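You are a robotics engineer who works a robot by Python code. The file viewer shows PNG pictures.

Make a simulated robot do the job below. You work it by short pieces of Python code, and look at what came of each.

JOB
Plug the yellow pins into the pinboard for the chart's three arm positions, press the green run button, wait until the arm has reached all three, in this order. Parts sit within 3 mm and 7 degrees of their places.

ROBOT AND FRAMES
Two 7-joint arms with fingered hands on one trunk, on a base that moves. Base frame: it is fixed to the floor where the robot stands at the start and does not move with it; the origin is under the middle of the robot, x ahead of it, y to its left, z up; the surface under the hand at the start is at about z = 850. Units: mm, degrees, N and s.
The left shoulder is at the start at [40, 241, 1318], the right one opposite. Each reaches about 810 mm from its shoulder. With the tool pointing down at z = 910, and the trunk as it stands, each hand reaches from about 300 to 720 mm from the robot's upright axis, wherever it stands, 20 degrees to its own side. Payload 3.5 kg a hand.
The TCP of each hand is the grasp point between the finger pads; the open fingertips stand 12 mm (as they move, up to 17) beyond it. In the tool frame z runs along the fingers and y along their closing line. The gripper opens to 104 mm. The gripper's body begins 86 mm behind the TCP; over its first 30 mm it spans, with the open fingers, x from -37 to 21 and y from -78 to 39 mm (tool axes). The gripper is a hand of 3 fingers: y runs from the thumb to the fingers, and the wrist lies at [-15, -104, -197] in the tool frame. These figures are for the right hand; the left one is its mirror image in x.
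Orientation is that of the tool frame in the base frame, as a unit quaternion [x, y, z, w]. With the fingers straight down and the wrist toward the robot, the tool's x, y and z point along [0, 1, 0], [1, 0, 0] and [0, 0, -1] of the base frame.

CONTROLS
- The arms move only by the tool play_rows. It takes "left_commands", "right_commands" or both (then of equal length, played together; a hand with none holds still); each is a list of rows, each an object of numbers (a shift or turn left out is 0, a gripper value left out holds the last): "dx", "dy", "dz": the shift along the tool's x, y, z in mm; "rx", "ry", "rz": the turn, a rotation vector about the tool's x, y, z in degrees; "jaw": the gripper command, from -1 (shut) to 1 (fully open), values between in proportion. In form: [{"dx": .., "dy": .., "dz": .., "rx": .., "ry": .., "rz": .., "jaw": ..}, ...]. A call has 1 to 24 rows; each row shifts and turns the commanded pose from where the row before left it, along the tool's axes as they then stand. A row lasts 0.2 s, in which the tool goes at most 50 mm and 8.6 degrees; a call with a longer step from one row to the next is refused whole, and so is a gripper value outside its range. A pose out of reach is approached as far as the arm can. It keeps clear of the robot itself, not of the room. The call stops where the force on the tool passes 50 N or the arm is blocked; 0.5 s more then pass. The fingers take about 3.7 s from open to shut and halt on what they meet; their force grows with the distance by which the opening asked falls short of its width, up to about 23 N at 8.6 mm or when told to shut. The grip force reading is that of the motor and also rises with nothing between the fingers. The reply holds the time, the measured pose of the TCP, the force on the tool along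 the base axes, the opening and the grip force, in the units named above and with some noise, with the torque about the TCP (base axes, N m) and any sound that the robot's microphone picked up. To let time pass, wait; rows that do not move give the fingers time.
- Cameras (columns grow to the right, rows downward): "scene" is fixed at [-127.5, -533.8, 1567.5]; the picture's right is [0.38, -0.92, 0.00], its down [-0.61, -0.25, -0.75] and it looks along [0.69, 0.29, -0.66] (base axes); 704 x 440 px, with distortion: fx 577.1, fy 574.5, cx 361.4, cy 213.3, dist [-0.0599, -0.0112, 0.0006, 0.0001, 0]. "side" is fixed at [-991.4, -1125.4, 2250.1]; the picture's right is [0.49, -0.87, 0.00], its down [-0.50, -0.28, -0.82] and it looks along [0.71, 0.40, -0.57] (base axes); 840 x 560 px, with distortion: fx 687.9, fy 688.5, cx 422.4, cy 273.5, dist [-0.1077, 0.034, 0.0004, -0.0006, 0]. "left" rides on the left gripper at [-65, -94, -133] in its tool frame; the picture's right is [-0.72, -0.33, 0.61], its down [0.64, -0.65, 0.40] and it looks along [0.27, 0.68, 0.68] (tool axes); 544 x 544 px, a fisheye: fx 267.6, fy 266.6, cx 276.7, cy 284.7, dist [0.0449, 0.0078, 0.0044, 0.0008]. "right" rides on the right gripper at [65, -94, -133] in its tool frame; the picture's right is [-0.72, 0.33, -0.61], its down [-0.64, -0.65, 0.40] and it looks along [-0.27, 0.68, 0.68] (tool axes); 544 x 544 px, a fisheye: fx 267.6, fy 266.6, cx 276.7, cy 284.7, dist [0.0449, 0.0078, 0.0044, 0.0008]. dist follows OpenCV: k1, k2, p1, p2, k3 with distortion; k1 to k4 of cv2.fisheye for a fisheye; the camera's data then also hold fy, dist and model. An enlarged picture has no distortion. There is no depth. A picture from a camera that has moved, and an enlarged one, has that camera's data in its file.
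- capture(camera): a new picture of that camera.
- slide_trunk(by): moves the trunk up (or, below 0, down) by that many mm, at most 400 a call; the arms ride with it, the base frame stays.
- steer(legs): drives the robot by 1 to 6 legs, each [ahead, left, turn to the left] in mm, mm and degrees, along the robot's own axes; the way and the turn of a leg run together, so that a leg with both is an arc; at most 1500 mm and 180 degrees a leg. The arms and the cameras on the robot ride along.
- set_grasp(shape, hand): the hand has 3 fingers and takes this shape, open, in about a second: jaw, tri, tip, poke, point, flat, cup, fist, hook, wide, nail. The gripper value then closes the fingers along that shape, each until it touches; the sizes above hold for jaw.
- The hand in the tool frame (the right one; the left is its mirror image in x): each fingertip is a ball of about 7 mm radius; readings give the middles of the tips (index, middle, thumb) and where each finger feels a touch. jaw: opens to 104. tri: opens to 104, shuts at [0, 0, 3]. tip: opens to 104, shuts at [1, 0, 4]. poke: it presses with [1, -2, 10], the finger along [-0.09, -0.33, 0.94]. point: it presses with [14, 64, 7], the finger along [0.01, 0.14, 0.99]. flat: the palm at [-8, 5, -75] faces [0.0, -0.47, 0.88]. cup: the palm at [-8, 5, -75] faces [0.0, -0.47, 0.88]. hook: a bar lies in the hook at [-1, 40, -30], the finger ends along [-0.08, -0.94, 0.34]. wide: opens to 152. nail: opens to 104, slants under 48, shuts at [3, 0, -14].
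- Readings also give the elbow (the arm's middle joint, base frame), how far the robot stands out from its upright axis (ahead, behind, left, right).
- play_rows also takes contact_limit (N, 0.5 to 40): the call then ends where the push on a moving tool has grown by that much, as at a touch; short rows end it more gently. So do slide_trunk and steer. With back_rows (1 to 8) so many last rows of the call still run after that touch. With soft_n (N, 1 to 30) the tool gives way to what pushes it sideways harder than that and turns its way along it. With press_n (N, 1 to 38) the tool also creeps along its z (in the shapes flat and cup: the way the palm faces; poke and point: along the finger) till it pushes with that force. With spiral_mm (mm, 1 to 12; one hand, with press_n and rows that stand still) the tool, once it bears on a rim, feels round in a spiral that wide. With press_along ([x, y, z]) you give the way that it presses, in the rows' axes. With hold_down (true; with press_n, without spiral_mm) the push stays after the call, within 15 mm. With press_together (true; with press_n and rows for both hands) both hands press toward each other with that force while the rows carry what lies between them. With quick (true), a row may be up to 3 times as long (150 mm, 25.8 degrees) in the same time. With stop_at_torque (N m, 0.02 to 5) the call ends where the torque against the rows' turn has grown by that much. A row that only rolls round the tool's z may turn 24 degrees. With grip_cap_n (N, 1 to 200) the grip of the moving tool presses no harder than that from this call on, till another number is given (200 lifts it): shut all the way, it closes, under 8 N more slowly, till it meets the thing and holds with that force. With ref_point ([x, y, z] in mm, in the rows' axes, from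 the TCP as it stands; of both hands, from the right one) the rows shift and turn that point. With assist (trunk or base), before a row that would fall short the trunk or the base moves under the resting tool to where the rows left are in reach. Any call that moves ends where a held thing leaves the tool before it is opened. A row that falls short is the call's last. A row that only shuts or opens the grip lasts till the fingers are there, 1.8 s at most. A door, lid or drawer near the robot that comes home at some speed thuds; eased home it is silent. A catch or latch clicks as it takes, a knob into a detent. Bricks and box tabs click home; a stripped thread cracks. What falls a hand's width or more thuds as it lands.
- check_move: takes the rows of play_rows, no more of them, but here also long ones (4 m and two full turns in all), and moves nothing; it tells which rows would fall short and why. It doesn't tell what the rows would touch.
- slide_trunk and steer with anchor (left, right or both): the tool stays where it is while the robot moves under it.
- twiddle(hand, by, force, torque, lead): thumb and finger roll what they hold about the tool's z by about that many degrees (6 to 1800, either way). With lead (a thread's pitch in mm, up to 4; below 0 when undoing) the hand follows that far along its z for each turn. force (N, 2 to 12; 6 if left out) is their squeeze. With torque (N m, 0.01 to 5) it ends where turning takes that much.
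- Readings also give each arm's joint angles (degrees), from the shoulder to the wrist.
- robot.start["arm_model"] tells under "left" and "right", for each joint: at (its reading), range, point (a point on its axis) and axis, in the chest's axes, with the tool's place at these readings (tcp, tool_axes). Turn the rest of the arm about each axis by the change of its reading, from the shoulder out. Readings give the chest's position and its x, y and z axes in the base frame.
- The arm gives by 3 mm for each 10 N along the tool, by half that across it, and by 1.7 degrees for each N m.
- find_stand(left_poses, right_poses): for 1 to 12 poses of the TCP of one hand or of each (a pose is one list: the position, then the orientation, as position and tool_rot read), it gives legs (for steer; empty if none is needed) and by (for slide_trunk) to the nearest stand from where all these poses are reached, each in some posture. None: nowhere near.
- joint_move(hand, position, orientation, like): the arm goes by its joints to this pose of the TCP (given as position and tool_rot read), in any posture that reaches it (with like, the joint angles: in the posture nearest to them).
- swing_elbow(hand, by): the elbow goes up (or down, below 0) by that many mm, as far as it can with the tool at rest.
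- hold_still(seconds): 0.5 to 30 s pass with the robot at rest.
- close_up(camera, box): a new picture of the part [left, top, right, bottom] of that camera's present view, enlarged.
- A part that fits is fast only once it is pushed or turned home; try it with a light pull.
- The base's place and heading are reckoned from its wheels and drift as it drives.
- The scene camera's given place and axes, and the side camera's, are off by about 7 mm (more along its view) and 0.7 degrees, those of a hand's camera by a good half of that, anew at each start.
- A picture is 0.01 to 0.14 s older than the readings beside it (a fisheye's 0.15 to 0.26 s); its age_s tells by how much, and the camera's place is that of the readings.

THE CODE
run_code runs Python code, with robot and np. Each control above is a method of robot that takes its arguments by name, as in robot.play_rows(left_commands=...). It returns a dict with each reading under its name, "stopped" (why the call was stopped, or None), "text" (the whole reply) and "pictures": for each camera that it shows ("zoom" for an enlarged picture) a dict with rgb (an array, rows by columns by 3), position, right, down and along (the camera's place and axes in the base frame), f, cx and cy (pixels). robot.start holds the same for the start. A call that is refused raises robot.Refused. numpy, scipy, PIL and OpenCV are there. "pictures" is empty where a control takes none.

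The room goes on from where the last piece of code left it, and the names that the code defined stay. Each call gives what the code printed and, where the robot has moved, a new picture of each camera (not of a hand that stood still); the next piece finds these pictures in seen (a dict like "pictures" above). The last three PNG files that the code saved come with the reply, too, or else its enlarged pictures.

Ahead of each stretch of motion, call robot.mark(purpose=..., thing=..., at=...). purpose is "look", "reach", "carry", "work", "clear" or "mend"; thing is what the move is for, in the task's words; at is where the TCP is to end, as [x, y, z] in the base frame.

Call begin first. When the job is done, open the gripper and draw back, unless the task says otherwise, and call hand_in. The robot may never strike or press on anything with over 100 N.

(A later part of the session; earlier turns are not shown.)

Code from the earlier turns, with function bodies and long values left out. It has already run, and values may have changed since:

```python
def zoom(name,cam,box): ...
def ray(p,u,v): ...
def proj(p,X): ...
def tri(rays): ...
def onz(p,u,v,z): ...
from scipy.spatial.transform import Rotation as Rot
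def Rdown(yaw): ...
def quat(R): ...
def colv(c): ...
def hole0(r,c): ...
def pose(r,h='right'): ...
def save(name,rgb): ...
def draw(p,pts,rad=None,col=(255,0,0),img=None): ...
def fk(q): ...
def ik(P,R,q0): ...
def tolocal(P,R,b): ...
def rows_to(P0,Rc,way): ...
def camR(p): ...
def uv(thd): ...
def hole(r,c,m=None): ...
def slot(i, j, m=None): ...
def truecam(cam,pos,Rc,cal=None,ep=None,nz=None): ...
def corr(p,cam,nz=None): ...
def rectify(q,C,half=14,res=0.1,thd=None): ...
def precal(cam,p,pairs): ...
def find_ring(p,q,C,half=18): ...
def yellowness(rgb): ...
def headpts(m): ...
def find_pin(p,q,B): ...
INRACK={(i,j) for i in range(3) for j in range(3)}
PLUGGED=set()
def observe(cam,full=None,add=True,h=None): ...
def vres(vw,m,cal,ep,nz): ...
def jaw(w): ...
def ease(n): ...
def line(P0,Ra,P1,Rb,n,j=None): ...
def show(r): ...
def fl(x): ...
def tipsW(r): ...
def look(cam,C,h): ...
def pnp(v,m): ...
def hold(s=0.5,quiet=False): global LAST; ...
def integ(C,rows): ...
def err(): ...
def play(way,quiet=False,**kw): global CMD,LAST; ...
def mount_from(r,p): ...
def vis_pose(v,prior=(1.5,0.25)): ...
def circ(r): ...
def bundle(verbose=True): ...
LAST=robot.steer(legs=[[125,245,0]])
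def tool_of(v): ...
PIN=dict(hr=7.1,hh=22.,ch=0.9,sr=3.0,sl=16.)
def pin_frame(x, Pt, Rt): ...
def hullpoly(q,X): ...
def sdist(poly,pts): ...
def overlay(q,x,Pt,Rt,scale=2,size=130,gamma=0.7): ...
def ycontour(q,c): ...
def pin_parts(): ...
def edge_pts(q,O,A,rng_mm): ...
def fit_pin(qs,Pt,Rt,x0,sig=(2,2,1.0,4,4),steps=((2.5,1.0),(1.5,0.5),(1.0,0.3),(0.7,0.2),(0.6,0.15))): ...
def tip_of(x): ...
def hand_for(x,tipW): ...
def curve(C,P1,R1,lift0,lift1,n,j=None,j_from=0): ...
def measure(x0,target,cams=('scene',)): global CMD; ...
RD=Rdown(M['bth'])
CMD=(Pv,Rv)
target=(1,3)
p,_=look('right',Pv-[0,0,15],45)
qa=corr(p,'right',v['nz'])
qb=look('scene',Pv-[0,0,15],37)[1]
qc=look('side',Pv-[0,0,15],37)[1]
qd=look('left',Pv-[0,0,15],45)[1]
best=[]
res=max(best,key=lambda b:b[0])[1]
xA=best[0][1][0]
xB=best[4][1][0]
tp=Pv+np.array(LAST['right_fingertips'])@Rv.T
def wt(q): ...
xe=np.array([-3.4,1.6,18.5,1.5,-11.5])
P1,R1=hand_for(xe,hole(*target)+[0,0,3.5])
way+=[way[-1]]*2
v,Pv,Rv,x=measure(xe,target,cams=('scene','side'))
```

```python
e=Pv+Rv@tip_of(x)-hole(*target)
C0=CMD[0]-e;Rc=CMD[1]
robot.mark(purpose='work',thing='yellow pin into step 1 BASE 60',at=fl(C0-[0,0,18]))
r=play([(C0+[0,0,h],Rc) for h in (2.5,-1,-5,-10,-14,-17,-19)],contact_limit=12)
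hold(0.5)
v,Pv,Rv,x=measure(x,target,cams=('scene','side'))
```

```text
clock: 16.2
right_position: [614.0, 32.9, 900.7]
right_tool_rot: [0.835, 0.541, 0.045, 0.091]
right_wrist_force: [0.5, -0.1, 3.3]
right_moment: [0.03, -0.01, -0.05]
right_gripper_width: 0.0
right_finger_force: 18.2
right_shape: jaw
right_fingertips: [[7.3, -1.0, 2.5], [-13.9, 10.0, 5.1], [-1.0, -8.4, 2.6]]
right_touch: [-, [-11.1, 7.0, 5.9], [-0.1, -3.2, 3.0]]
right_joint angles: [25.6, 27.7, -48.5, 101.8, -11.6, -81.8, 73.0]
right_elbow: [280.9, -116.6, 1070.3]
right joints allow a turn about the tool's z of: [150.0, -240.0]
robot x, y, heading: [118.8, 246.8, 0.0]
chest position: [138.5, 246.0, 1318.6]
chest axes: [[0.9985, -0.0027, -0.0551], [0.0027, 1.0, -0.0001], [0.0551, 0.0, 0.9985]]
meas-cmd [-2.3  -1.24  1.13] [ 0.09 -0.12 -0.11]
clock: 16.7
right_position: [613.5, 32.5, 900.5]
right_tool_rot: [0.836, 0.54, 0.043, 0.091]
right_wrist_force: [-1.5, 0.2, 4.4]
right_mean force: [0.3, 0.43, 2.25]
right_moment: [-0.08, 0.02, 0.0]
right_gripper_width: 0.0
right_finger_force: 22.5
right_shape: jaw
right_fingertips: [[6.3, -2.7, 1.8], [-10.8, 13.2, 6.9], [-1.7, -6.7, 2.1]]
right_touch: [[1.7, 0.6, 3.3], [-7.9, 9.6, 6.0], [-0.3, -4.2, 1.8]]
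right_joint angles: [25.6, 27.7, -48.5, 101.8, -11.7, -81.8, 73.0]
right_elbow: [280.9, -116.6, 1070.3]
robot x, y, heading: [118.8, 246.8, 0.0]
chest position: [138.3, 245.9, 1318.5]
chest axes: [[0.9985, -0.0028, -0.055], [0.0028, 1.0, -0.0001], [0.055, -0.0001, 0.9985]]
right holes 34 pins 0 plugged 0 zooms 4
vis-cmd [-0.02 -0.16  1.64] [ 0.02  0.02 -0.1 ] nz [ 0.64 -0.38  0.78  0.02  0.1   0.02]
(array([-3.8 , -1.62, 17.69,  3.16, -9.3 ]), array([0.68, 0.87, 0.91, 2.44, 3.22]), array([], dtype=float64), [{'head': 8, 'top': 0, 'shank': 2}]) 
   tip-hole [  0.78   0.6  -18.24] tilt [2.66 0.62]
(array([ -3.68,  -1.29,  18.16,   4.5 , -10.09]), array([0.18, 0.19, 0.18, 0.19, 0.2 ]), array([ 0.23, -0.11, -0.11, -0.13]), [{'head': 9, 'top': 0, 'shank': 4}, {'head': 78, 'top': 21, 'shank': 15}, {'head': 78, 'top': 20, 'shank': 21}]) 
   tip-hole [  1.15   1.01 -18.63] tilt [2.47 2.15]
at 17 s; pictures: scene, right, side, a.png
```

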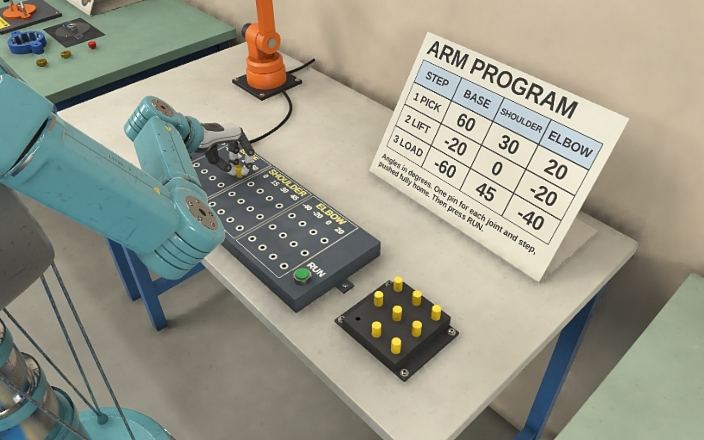

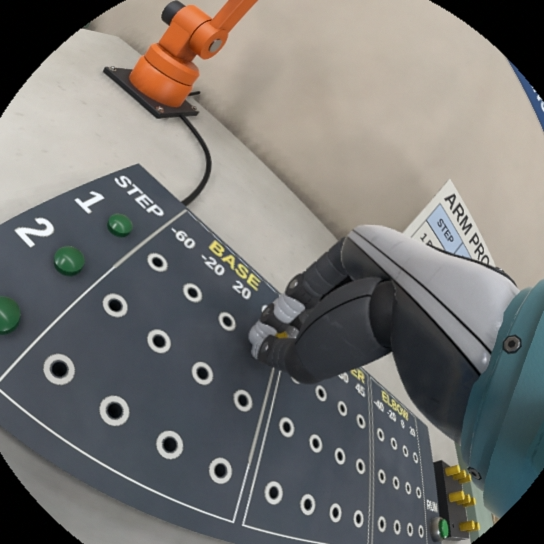

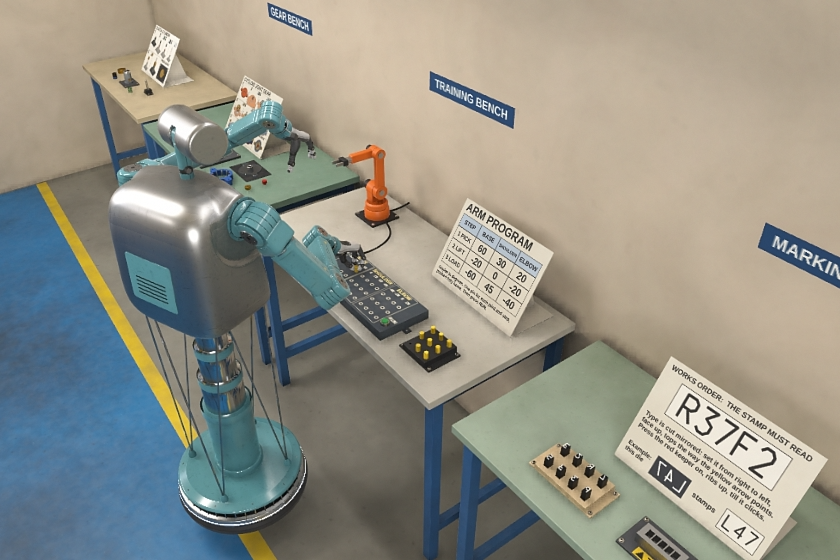

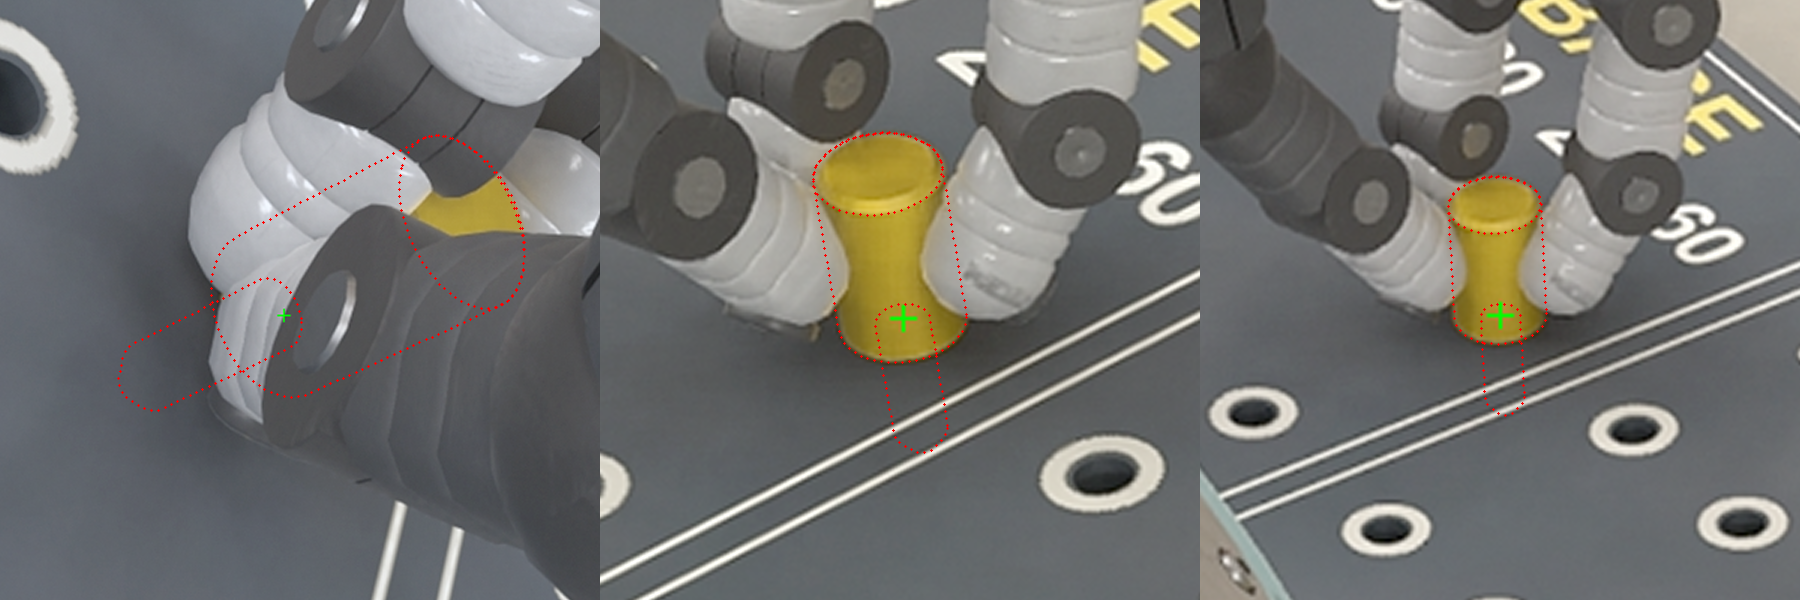

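```python
C1=CMD[0]+[0.4,0.4,-2.0]
r=play([(C1,Rc),(C1,Rc),(C1,Rc)],contact_limit=10)
v,Pv,Rv,x=measure(x,target,cams=('scene','side'))
robot.mark(purpose='clear',thing='yellow pin in step 1 BASE 60',at=fl(C1+[0,0,40]))
r=play([(CMD[0],CMD[1],jaw(30))])
p,q=look('scene',hole(*target)+[0,0,10],37);save('b.png',draw(q,[hole(*target),hole(*target)+[0,0,22]]))
```

```text
clock: 17.8
right_position: [610.6, 31.4, 898.6]
right_tool_rot: [0.836, 0.54, 0.042, 0.092]
right_wrist_force: [-10.0, -1.7, 5.6]
right_mean force: [-3.07, -1.51, 5.79]
right_moment: [-0.04, 0.0, -0.03]
right_gripper_width: 0.0
right_finger_force: 23.0
right_shape: jaw
right_fingertips: [[4.7, -5.9, 0.2], [-15.0, 5.8, 6.7], [-4.6, -3.8, 0.6]]
right_touch: [-, [-9.0, 5.6, 4.6], [-1.3, -2.6, 0.9]]
right_joint angles: [25.4, 27.7, -48.6, 101.7, -11.9, -82.0, 73.0]
right_elbow: [283.6, -116.7, 1070.3]
right joints allow a turn about the tool's z of: [150.0, -240.0]
robot x, y, heading: [118.8, 246.8, 0.0]
chest position: [137.9, 245.9, 1318.7]
chest axes: [[0.9985, -0.0028, -0.0545], [0.0028, 1.0, -0.0004], [0.0545, 0.0002, 0.9985]]
meas-cmd [-6.1  -3.14  1.03] [-0.18  0.09 -0.3 ]
right holes 34 pins 0 plugged 0 zooms 4
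vis-cmd [-1.35 -3.49  3.11] [-0.34 -0.09 -0.34] nz [ 2.54 -2.69  2.38 -0.03 -0.18 -0.1 ]
(array([-2.51, -2.06, 18.47,  3.42, -9.51]), array([1.42, 1.77, 0.92, 3.78, 3.95]), array([], dtype=float64), [{'head': 2, 'top': 0, 'shank': 0}]) 
   tip-hole [  0.16  -1.2  -19.64] tilt [2.69 0.58]
(array([-1.51, -1.11, 18.32,  7.13, -6.33]), array([0.16, 0.2 , 0.21, 0.28, 0.3 ]), array([-0.02,  0.04,  0.02, -0.07]), [{'head': 2, 'top': 0, 'shank': 3}, {'head': 5, 'top': 6, 'shank': 15}, {'head': 7, 'top': 4, 'shank': 15}]) 
   tip-hole [  2.78   0.   -19.19] tilt [7.08 2.65]
clock: 20.9
right_position: [606.6, 29.0, 900.6]
right_tool_rot: [0.836, 0.539, 0.039, 0.091]
right_wrist_force: [-2.8, -2.3, 8.4]
right_mean force: [-1.42, -0.24, 3.8]
right_moment: [0.05, 0.19, 0.05]
right_gripper_width: 27.2
right_finger_force: 0.0
right_shape: jaw
right_fingertips: [[8.1, 22.9, 4.9], [-10.8, 23.2, 3.9], [0.0, -22.4, 3.1]]
right_touch: [-, -, [4.1, -25.6, 12.0]]
right_joint angles: [25.1, 28.1, -48.3, 102.8, -11.5, -82.9, 72.6]
right_elbow: [279.5, -117.0, 1068.9]
right joints allow a turn about the tool's z of: [150.0, -240.0]
robot x, y, heading: [118.7, 246.7, 0.0]
chest position: [137.8, 245.4, 1318.8]
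chest axes: [[0.9985, -0.0028, -0.0544], [0.0028, 1.0, 0.0], [0.0544, -0.0002, 0.9985]]
meas-cmd [-10.1   -5.54   3.03] [-0.26  0.43 -0.42]
at 21 s; pictures: scene, right, side, a.png, b.png
```

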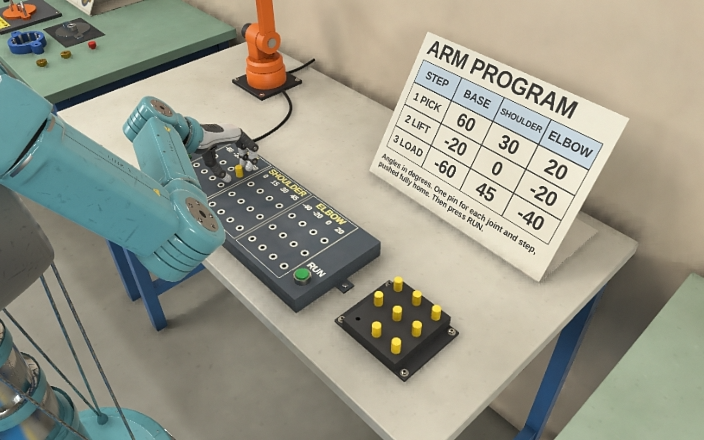

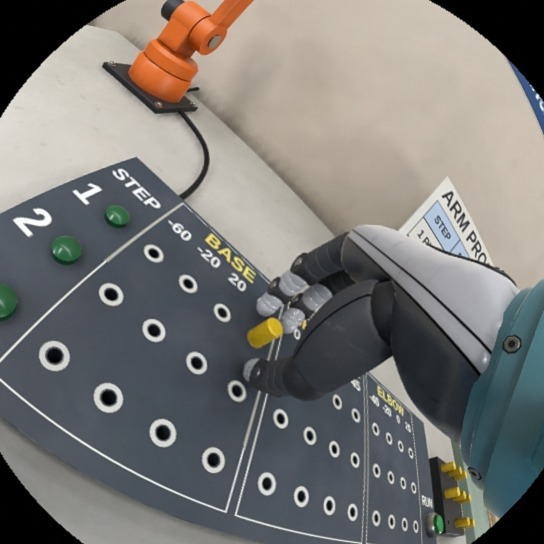

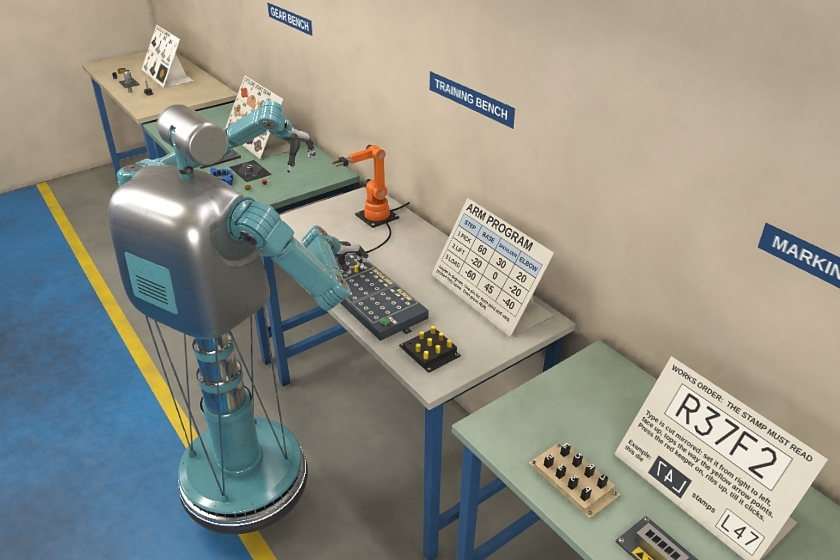

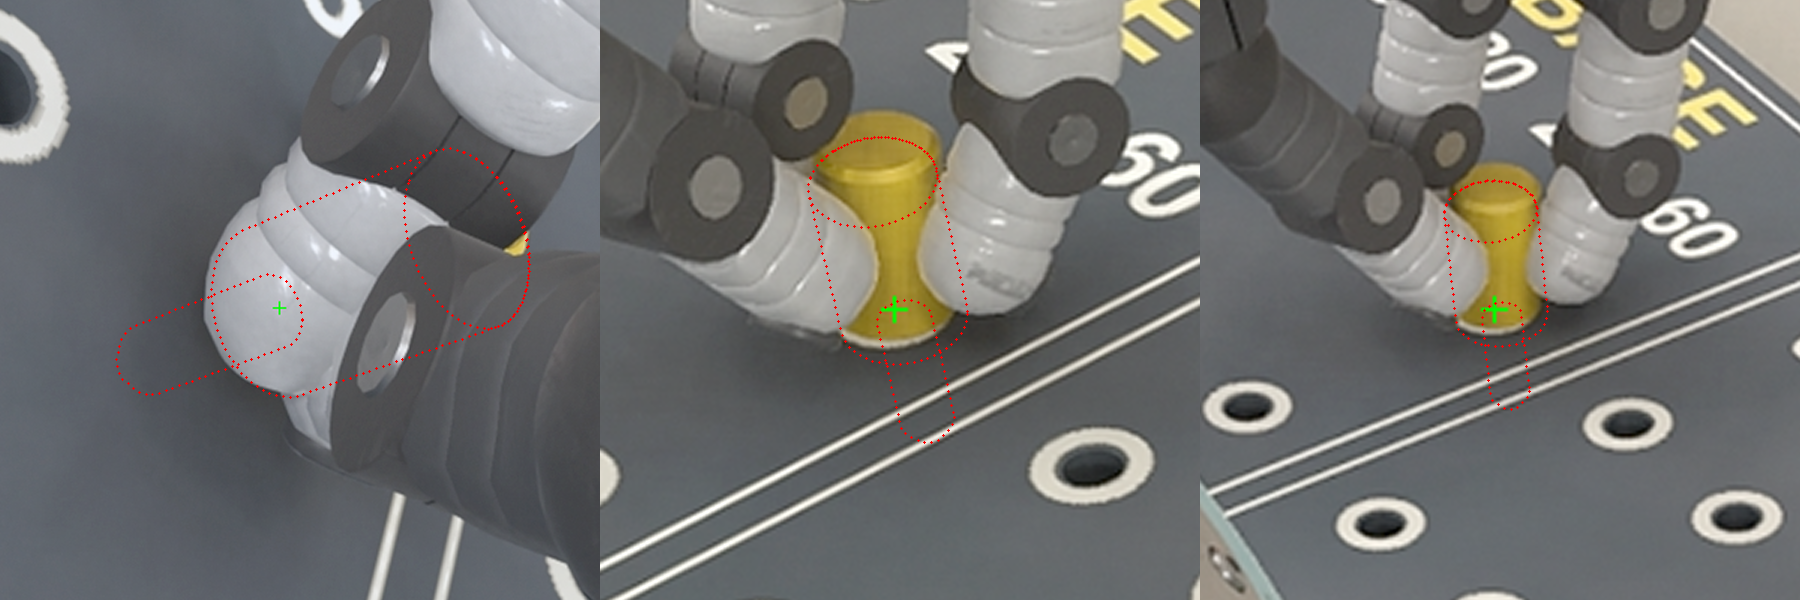

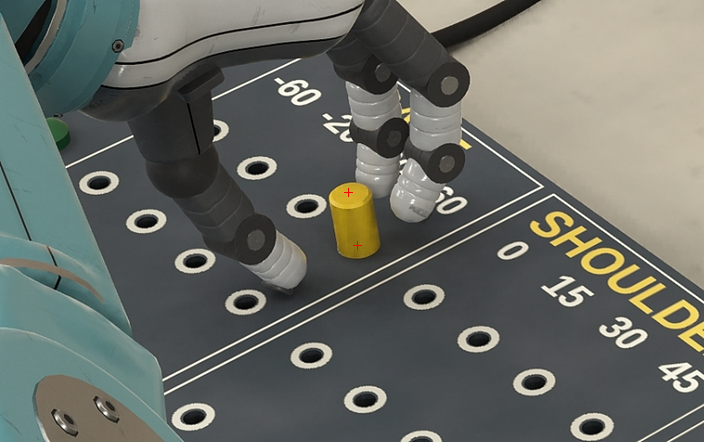

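```python
PLUGGED.add((1,3))
def arc(C,P1,R1,up0,up1,ztop,vmax=45,acc=14,v0=4,v1=3):
    # vertical up, rounded corners, vertical down; trapezoid speed in mm per row
    P0,Ra=C;P0=np.array(P0,float);P1=np.array(P1,float)
    d=(P1-P0)*[1,1,0];L=np.linalg.norm(d);d/=L;w=min(70,L/2)
    A=P0+[0,0,up0];B=P1+[0,0,up1];A2=np.r_[P0[:2],ztop];B2=np.r_[P1[:2],ztop]
    t=np.linspace(0,1,80)[:,None];bz=lambda a,b,c:(1-t)**2*a+2*t*(1-t)*b+t*t*c
    X=np.vstack([P0,bz(A,A2,A2+d*w),bz(B2-d*w,B2,B),P1]);s=np.r_[0,np.cumsum(np.linalg.norm(np.diff(X,axis=0),axis=1))]
    S_=s[-1]
    for n in range(3,23):
        i=np.arange(n);st_=np.minimum(np.minimum(v0+acc*0.5*i*(1+0.12*i),v1+acc*0.5*i[::-1]*(1+0.12*i[::-1])),vmax)
        if st_.sum()>=S_:break
    e=np.cumsum(st_)/st_.sum()*S_;rv=Rot.from_matrix(R1@Ra.T).as_rotvec()
    fr=np.clip((e-up0)/(S_-up0-up1),0,1)
    return [(np.array([np.interp(a,s,X[:,k]) for k in range(3)]),Rot.from_rotvec(rv*f).as_matrix()@Ra) for a,f in zip(e,fr)]
GO=np.array([-1.3,-0.8,18.5])
CMD=(CMD[0]+[-0.5,-0.5,0.7],CMD[1])
k=(1,0);tgt=slot(*k)-RD@GO
way=arc(CMD,tgt+[0,0,24],RD,24,6,955);way+=[way[-1]]*2
print(len(way),np.array([w[0] for w in way]))
print(robot.check_move(right_commands=rows_to(*CMD,way))['text'])
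robot.mark(purpose='reach',thing='yellow pin',at=fl(tgt))
r=play(way)
def locate():
    v=observe('right',add=False);Pv,Rv=vis_pose(v)
    with np.printoptions(precision=2): print('vis-cmd',Pv-CMD[0],Rot.from_matrix(Rv@CMD[1].T).as_rotvec(degrees=True),'nz',v['nz'])
    return v,Pv,Rv
v,Pv,Rv=locate();print('pin in tool',Rv.T@(slot(*k)-Pv))
def seat(key,cams=('scene','left')):
    qs=[look(c,hole(*key)+[0,0,10],37 if c!='left' else 45)[1] for c in cams]
    keep=dict(PIN);PIN.update(sl=0.2,tl=0.1)
    try:
        res=fit_pin(qs,hole(*key),RD,[0,0,0,0,0],sig=(1,1,2,4,4),steps=((2,0.8),(1.2,0.4),(0.7,0.2),(0.6,0.15)))
        im=np.hstack([overlay(q,res[0],hole(*key),RD,2.5,60) for q in qs])
    finally: PIN.update(keep)
    with np.printoptions(precision=2): print(key,'offset v,u,depth and tilts',res[0],res[3])
    return im
save('a.png',seat((1,3)))
```

```text
18 [[ 616.2   34.   902.1]
 [ 616.2   34.   913.6]
 [ 615.    31.7  933.8]
 [ 603.4    8.9  950.6]
 [ 583.8  -29.5  955. ]
 [ 564.1  -68.3  955. ]
 [ 544.3 -107.   955. ]
 [ 524.6 -145.8  955. ]
 [ 504.8 -184.5  955. ]
 [ 485.1 -223.3  955. ]
 [ 465.3 -262.   955. ]
 [ 445.9 -300.2  953.6]
 [ 432.6 -326.3  945.7]
 [ 426.7 -337.9  931.5]
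 [ 426.2 -338.9  921.2]
 [ 426.2 -338.9  918.3]
 [ 426.2 -338.9  918.3]
 [ 426.2 -338.9  918.3]]
every row is in reach
right fingertips at the last pose, as now bent (base frame): [[447.0, -342.0, 912.0], [439.0, -359.0, 913.0], [403.0, -331.0, 914.0]]
clock: 24.6
right_position: [422.2, -339.2, 917.3]
right_tool_rot: [0.838, 0.546, 0.001, 0.0]
right_wrist_force: [-0.6, 0.7, -0.5]
right_mean force: [-0.01, 0.31, -0.32]
right_moment: [0.0, 0.01, -0.01]
right_gripper_width: 29.5
right_finger_force: 0.0
right_shape: jaw
right_fingertips: [[6.1, 22.3, 3.8], [-11.6, 22.0, 4.0], [-0.6, -23.2, 3.4]]
right_joint angles: [-2.1, 101.8, -53.8, 102.2, -8.4, -17.2, 125.2]
right_elbow: [181.3, -295.0, 1355.0]
right joints allow a turn about the tool's z of: [160.0, -10.0]
robot x, y, heading: [118.8, 246.8, 0.0]
chest position: [138.3, 245.7, 1318.8]
chest axes: [[0.9985, -0.0027, -0.0549], [0.0027, 1.0, 0.0], [0.0549, -0.0001, 0.9985]]
meas-cmd [-3.98 -0.32 -0.96] [ 0.06 -0.1   0.02]
right holes 8 pins 3 plugged 0 zooms 4
vis-cmd [-0.73  1.09 -0.06] [-0.   -0.06 -0.01] nz [-0.46 -0.73  0.03 -0.02  0.21 -0.08]
pin in tool [-2.   0.3 42.4]
(1, 3) offset v,u,depth and tilts [ 1.24 -1.63 -1.37 -0.11  0.65] [{'head': 0, 'top': 0, 'shank': 0}, {'head': 109, 'top': 31, 'shank': 0}]
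at 25 s; pictures: scene, right, side, a.png
```

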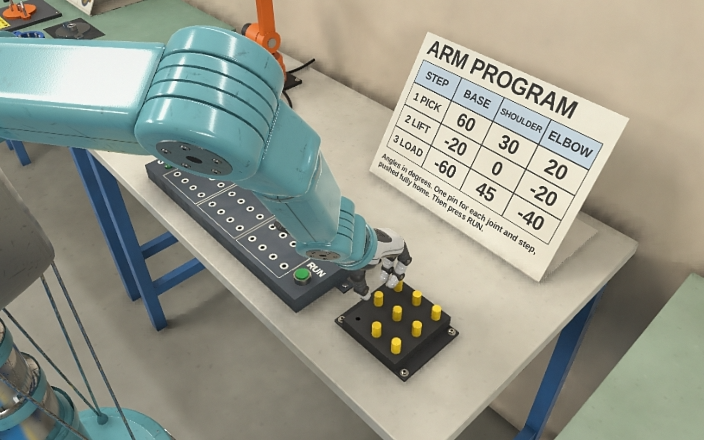

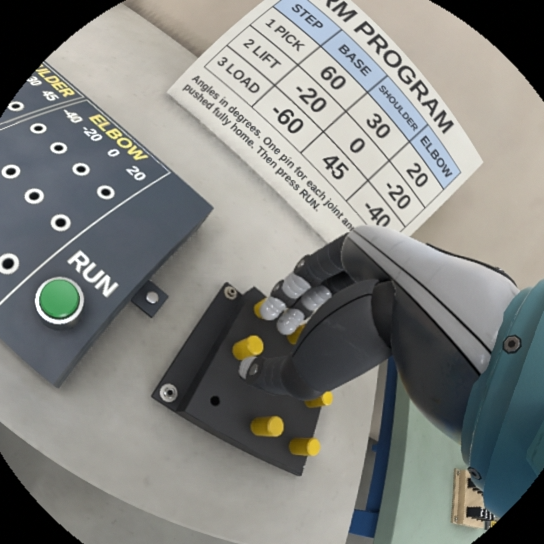

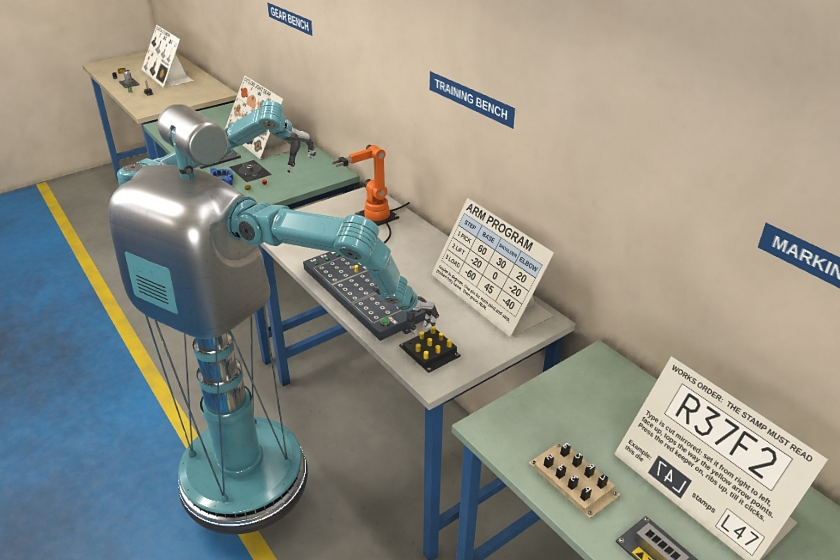

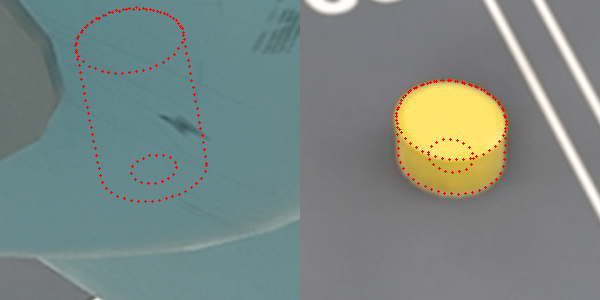

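```python
def grasp(k,Pv,cap=8):
    global CMD
    CMD=(CMD[0]+0.8*(Pv-CMD[0]),CMD[1])
    tgt=slot(*k)-RD@GO
    play([(tgt+[0,0,h],RD) for h in (17,8,2,0)]+[(tgt,RD,-1),(tgt,RD),(tgt,RD)],grip_cap_n=cap)
    v,Pv,Rv=locate();G=Rv.T@(slot(*k)-Pv);print('pin in tool',G)
    return v,Pv,Rv,G
INRACK.discard(k)
v,Pv,Rv,G=grasp(k,Pv)
def pinview(v,Pv,Rv,x0,cams=('scene',)):
    p,_=look('right',Pv-[0,0,15],45);qs=[corr(p,'right',v['nz'])]+[look(c,Pv-[0,0,15],37)[1] for c in cams]
    save('a.png',np.hstack([overlay(q,x0,Pv,Rv,*((1.5,200) if i==0 else(3,100))) for i,q in enumerate(qs)]))
pinview(v,Pv,Rv,np.r_[G,0,0])
```

```text
clock: 27.8
right_position: [424.5, -340.6, 892.1]
right_tool_rot: [0.838, 0.546, 0.001, 0.0]
right_wrist_force: [0.8, 0.2, 0.4]
right_mean force: [-0.07, 0.12, -0.11]
right_moment: [0.01, -0.02, 0.03]
right_gripper_width: 6.0
right_finger_force: 7.0
right_shape: jaw
right_fingertips: [[6.1, 6.9, 3.7], [-10.7, 9.7, 4.2], [-0.3, -10.6, 3.5]]
right_touch: [[1.7, 3.9, 4.5], [-7.8, 5.8, 3.3], [-0.7, -5.9, 3.3]]
right_joint angles: [-3.3, 96.7, -52.1, 98.3, -7.9, -17.3, 121.8]
right_elbow: [174.4, -296.3, 1328.3]
right joints allow a turn about the tool's z of: [190.0, -10.0]
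robot x, y, heading: [118.8, 246.8, 0.0]
chest position: [138.3, 245.7, 1318.8]
chest axes: [[0.9985, -0.0027, -0.0549], [0.0027, 1.0, 0.0], [0.0549, -0.0002, 0.9985]]
meas-cmd [-1.68 -1.72 -2.16] [ 0.06 -0.1   0.02]
right holes 6 pins 3 plugged 0 zooms 3
vis-cmd [ 0.97  0.13 -0.55] [-0.09 -0.14 -0.04] nz [-0.89 -0.76 -0.19 -0.02 -0.06 -0.02]
pin in tool [-1.8 -1.7 17.9]
at 28 s; pictures: scene, right, side, a.png
```

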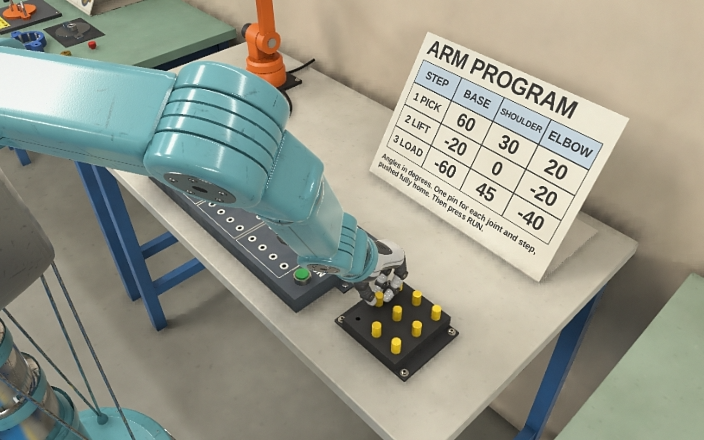

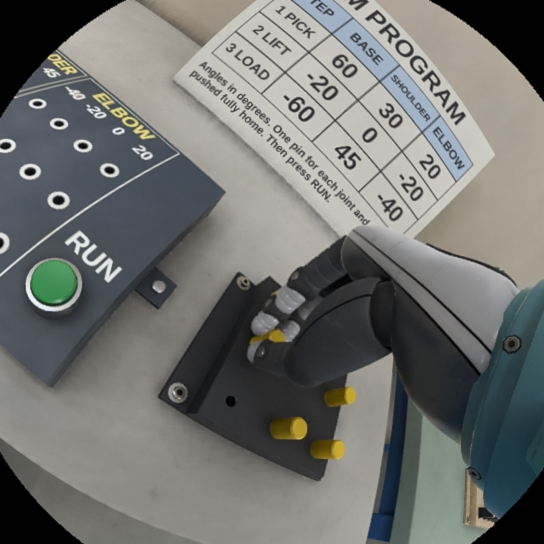

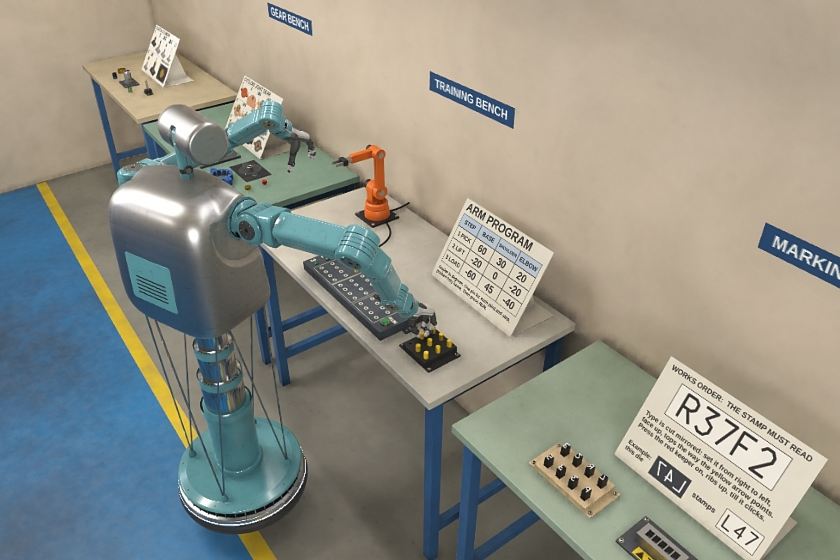

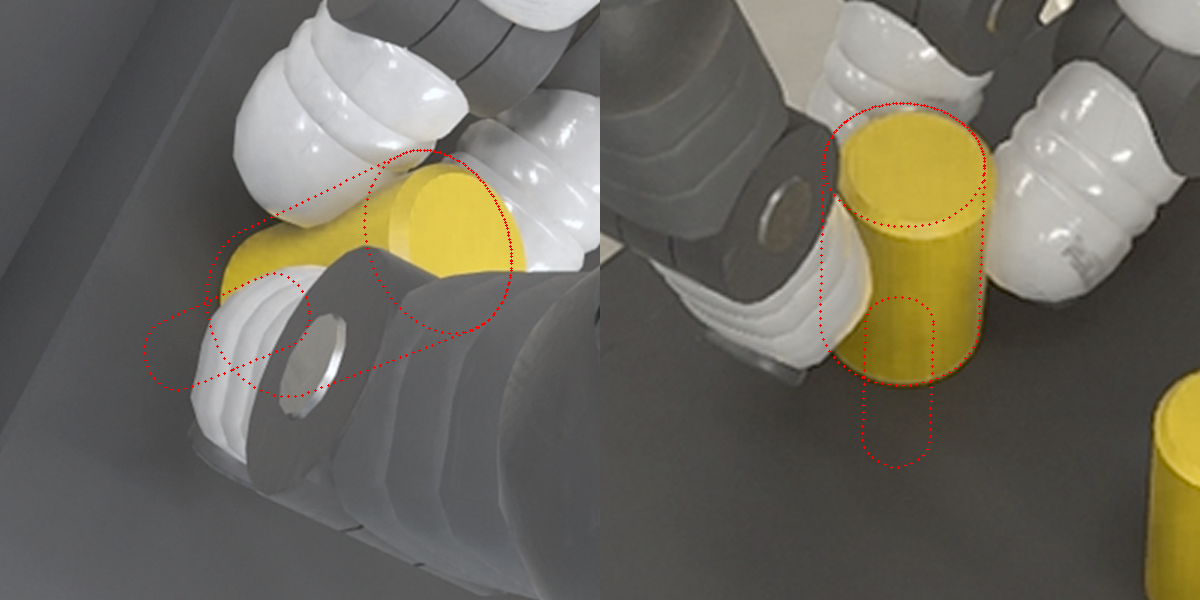

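```python
def fit_in_rack(v,Pv,Rv,G):
    p,_=look('right',Pv-[0,0,15],45);qs=[corr(p,'right',v['nz']),look('scene',Pv-[0,0,15],37)[1]]
    keep=dict(PIN);PIN.update(sl=0.2,tl=0.1)
    try:
        res=fit_pin(qs,Pv,Rv,np.r_[G,0,0],sig=(1,1,0.7,4,4))
        save('b.png',np.hstack([overlay(q,res[0],Pv,Rv,*((1.2,150) if i==0 else(2.4,75))) for i,q in enumerate(qs)]))
    finally: PIN.update(keep)
    with np.printoptions(precision=2): print('in rack',res[0],res[2:])
    return res[0]
def carry(x,target,name):
    P1,R1=hand_for(x,hole(*target)+[0,0,7])
    way=arc(CMD,P1,R1,26,6,962);way+=[way[-1]]*2
    c=robot.check_move(right_commands=rows_to(*CMD,way))['text'];assert c.startswith('every row'),c
    robot.mark(purpose='carry',thing='yellow pin to '+name,at=fl(P1-[0,0,25]))
    play(way)
x=fit_in_rack(v,Pv,Rv,G)
target=(1,6);carry(x,target,'step 1 SHOULDER 30')
v,Pv,Rv,x=measure(x,target)
```

```text
in rack [-2.02 -1.65 17.56  4.28  0.72] (array([-0.02, -0.13]), [{'head': 41, 'top': 9, 'shank': 0}, {'head': 89, 'top': 20, 'shank': 0}])
clock: 31.6
right_position: [576.4, -60.9, 925.7]
right_tool_rot: [0.838, 0.544, -0.034, 0.013]
right_wrist_force: [-0.4, 0.3, 0.2]
right_mean force: [0.31, 0.14, 0.1]
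right_moment: [0.01, 0.04, 0.02]
right_gripper_width: 5.5
right_finger_force: 8.1
right_shape: jaw
right_fingertips: [[6.1, 6.9, 3.7], [-10.7, 9.7, 4.2], [-0.3, -10.6, 3.5]]
right_touch: [[1.9, 3.4, 3.6], [-8.0, 5.7, 3.6], [-1.4, -5.5, 3.7]]
right_joint angles: [22.8, 42.0, -36.0, 110.4, 11.8, -85.4, 61.8]
right_elbow: [262.0, -182.6, 1102.1]
right joints allow a turn about the tool's z of: [50.0, -220.0]
robot x, y, heading: [118.8, 246.8, 0.0]
chest position: [138.4, 245.7, 1318.3]
chest axes: [[0.9985, -0.0027, -0.0551], [0.0027, 1.0, 0.0], [0.0551, -0.0002, 0.9985]]
meas-cmd [-3.41 -2.54 -0.56] [ 0.24  0.06 -0.21]
right holes 30 pins 0 plugged 1 zooms 7
vis-cmd [ 0.37 -0.65  0.35] [ 0.4  -0.25 -0.16] nz [ 0.09 -1.31  0.55  0.16 -0.36 -0.04]
(array([-2.47, -2.33, 17.4 ,  2.55, -0.8 ]), array([0.31, 0.46, 0.69, 0.2 , 0.36]), array([], dtype=float64), [{'head': 37, 'top': 8, 'shank': 23}]) 
   tip-hole [-0.93 -0.82  7.53] tilt [-1.84 -0.56]
(array([-2.54, -2.22, 17.56,  2.59, -0.85]), array([0.11, 0.16, 0.22, 0.13, 0.15]), array([ 0.05, -0.01]), [{'head': 37, 'top': 8, 'shank': 23}, {'head': 90, 'top': 21, 'shank': 41}]) 
   tip-hole [-0.87 -0.91  7.38] tilt [-1.87 -0.5 ]
at 32 s; pictures: scene, right, side, b.png, a.png
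```

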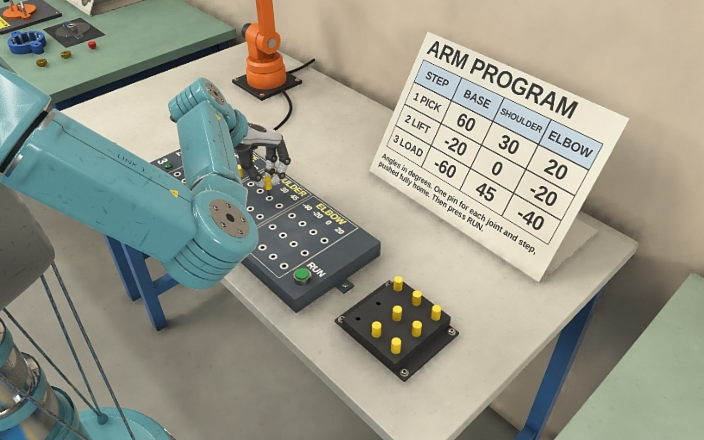

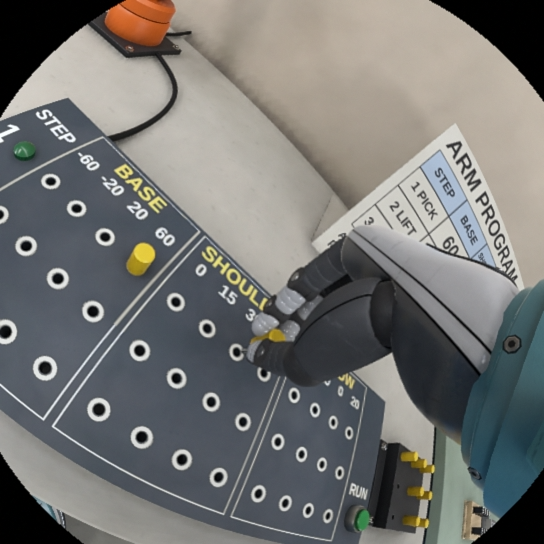

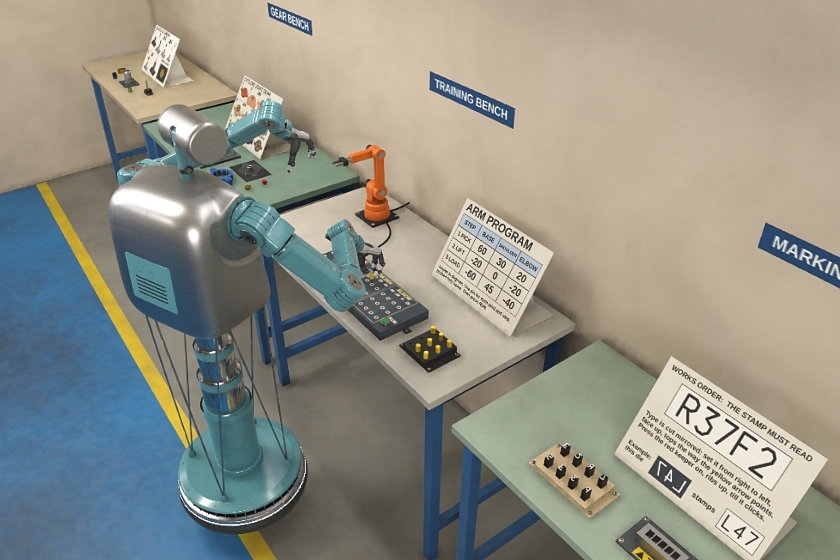

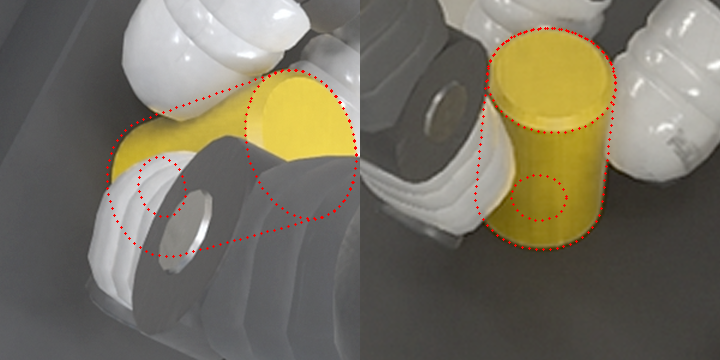

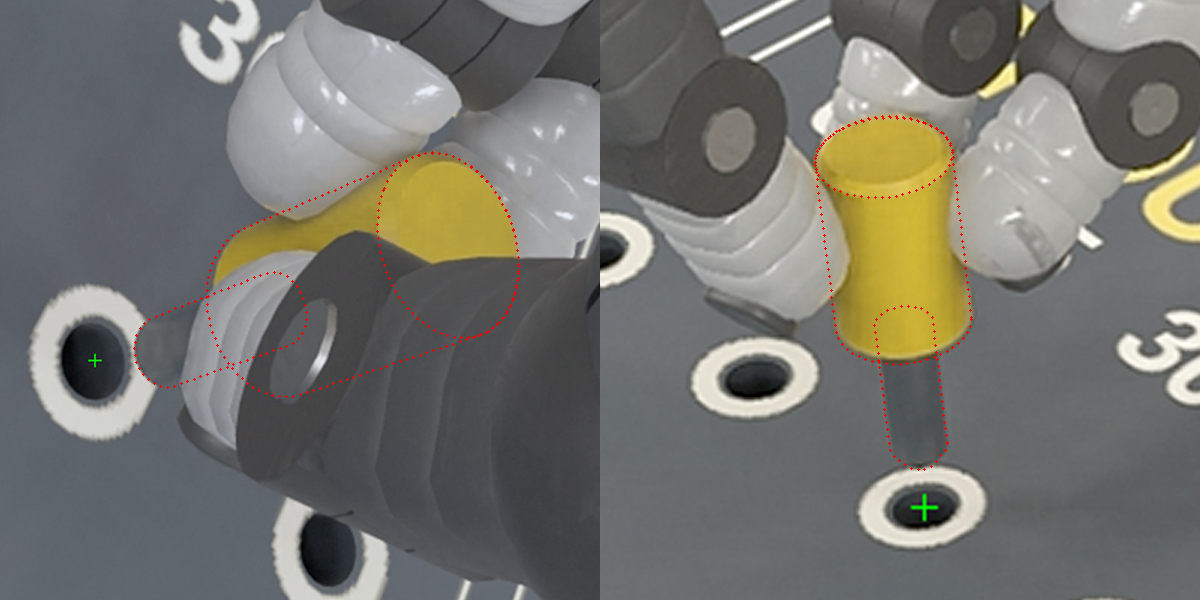

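```python
def insert(x,Pv,target,name):
    global CMD
    CMD=(CMD[0]+0.9*(Pv-CMD[0]),CMD[1])
    C0,R1=hand_for(x,hole(*target))
    robot.mark(purpose='work',thing='yellow pin into '+name,at=fl(C0-[0,0,18]))
    return play([(C0+[0,0,h],R1) for h in (3,-1.5,-6,-10.5,-15,-18.5,-20.5,-20.5,-20.5)],contact_limit=10)
r=insert(x,Pv,target,'step 1 SHOULDER 30')
def seated(target,x):
    v,Pv,Rv=locate()
    p,_=look('right',Pv-[0,0,15],45);qs=[corr(p,'right',v['nz']),look('scene',Pv-[0,0,15],37)[1]]
    keep=dict(PIN);PIN.update(sl=0.2,tl=0.1)
    try:
        res=fit_pin(qs,Pv,Rv,x,sig=(1.5,1.5,1.5,4,4))
        save('a.png',np.hstack([overlay(q,res[0],Pv,Rv,*((1.5,150) if i==0 else(3,75))) for i,q in enumerate(qs)]))
    finally: PIN.update(keep)
    O,A=pin_frame(res[0],Pv,Rv)
    with np.printoptions(precision=2): print('seat: head-hole',O-hole(*target),'tilt',np.degrees(A[:2,2]),res[0],res[2:])
    return O-hole(*target)
e=seated(target,x)
```

```text
clock: 33.6
right_position: [577.2, -60.0, 900.3]
right_tool_rot: [0.839, 0.544, -0.014, 0.016]
right_wrist_force: [-1.1, 1.3, 5.4]
right_mean force: [-0.76, 0.86, 5.15]
right_moment: [-0.03, -0.01, 0.01]
right_gripper_width: 5.8
right_finger_force: 7.8
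right_shape: jaw
right_fingertips: [[6.1, 6.9, 3.7], [-10.7, 10.6, 3.1], [-0.3, -10.6, 3.5]]
right_touch: [[2.8, 3.9, 4.4], [-7.7, 6.0, 2.8], [-1.9, -6.5, 2.7]]
right_joint angles: [19.5, 41.4, -36.4, 107.7, 8.2, -78.9, 64.0]
right_elbow: [244.8, -184.5, 1097.6]
right joints allow a turn about the tool's z of: [170.0, -210.0]
robot x, y, heading: [118.8, 246.8, 0.0]
chest position: [138.1, 246.1, 1318.4]
chest axes: [[0.9985, -0.0027, -0.0549], [0.0027, 1.0, -0.0003], [0.0549, 0.0001, 0.9985]]
meas-cmd [-2.69 -1.61  1.43] [ 0.3   0.07 -0.22]
right holes 29 pins 0 plugged 1 zooms 7
vis-cmd [0.51 0.07 1.25] [ 0.24  0.01 -0.08] nz [ 0.8  -0.87  0.49 -0.09  0.02 -0.02]
seat: head-hole [ 0.34  0.32 -0.65] tilt [-0.42  0.32] [-2.48 -2.43 16.94  2.5  -1.26] (array([-0.02, -0.02]), [{'head': 43, 'top': 8, 'shank': 0}, {'head': 79, 'top': 21, 'shank': 0}])
at 34 s; pictures: scene, right, side, a.png
```

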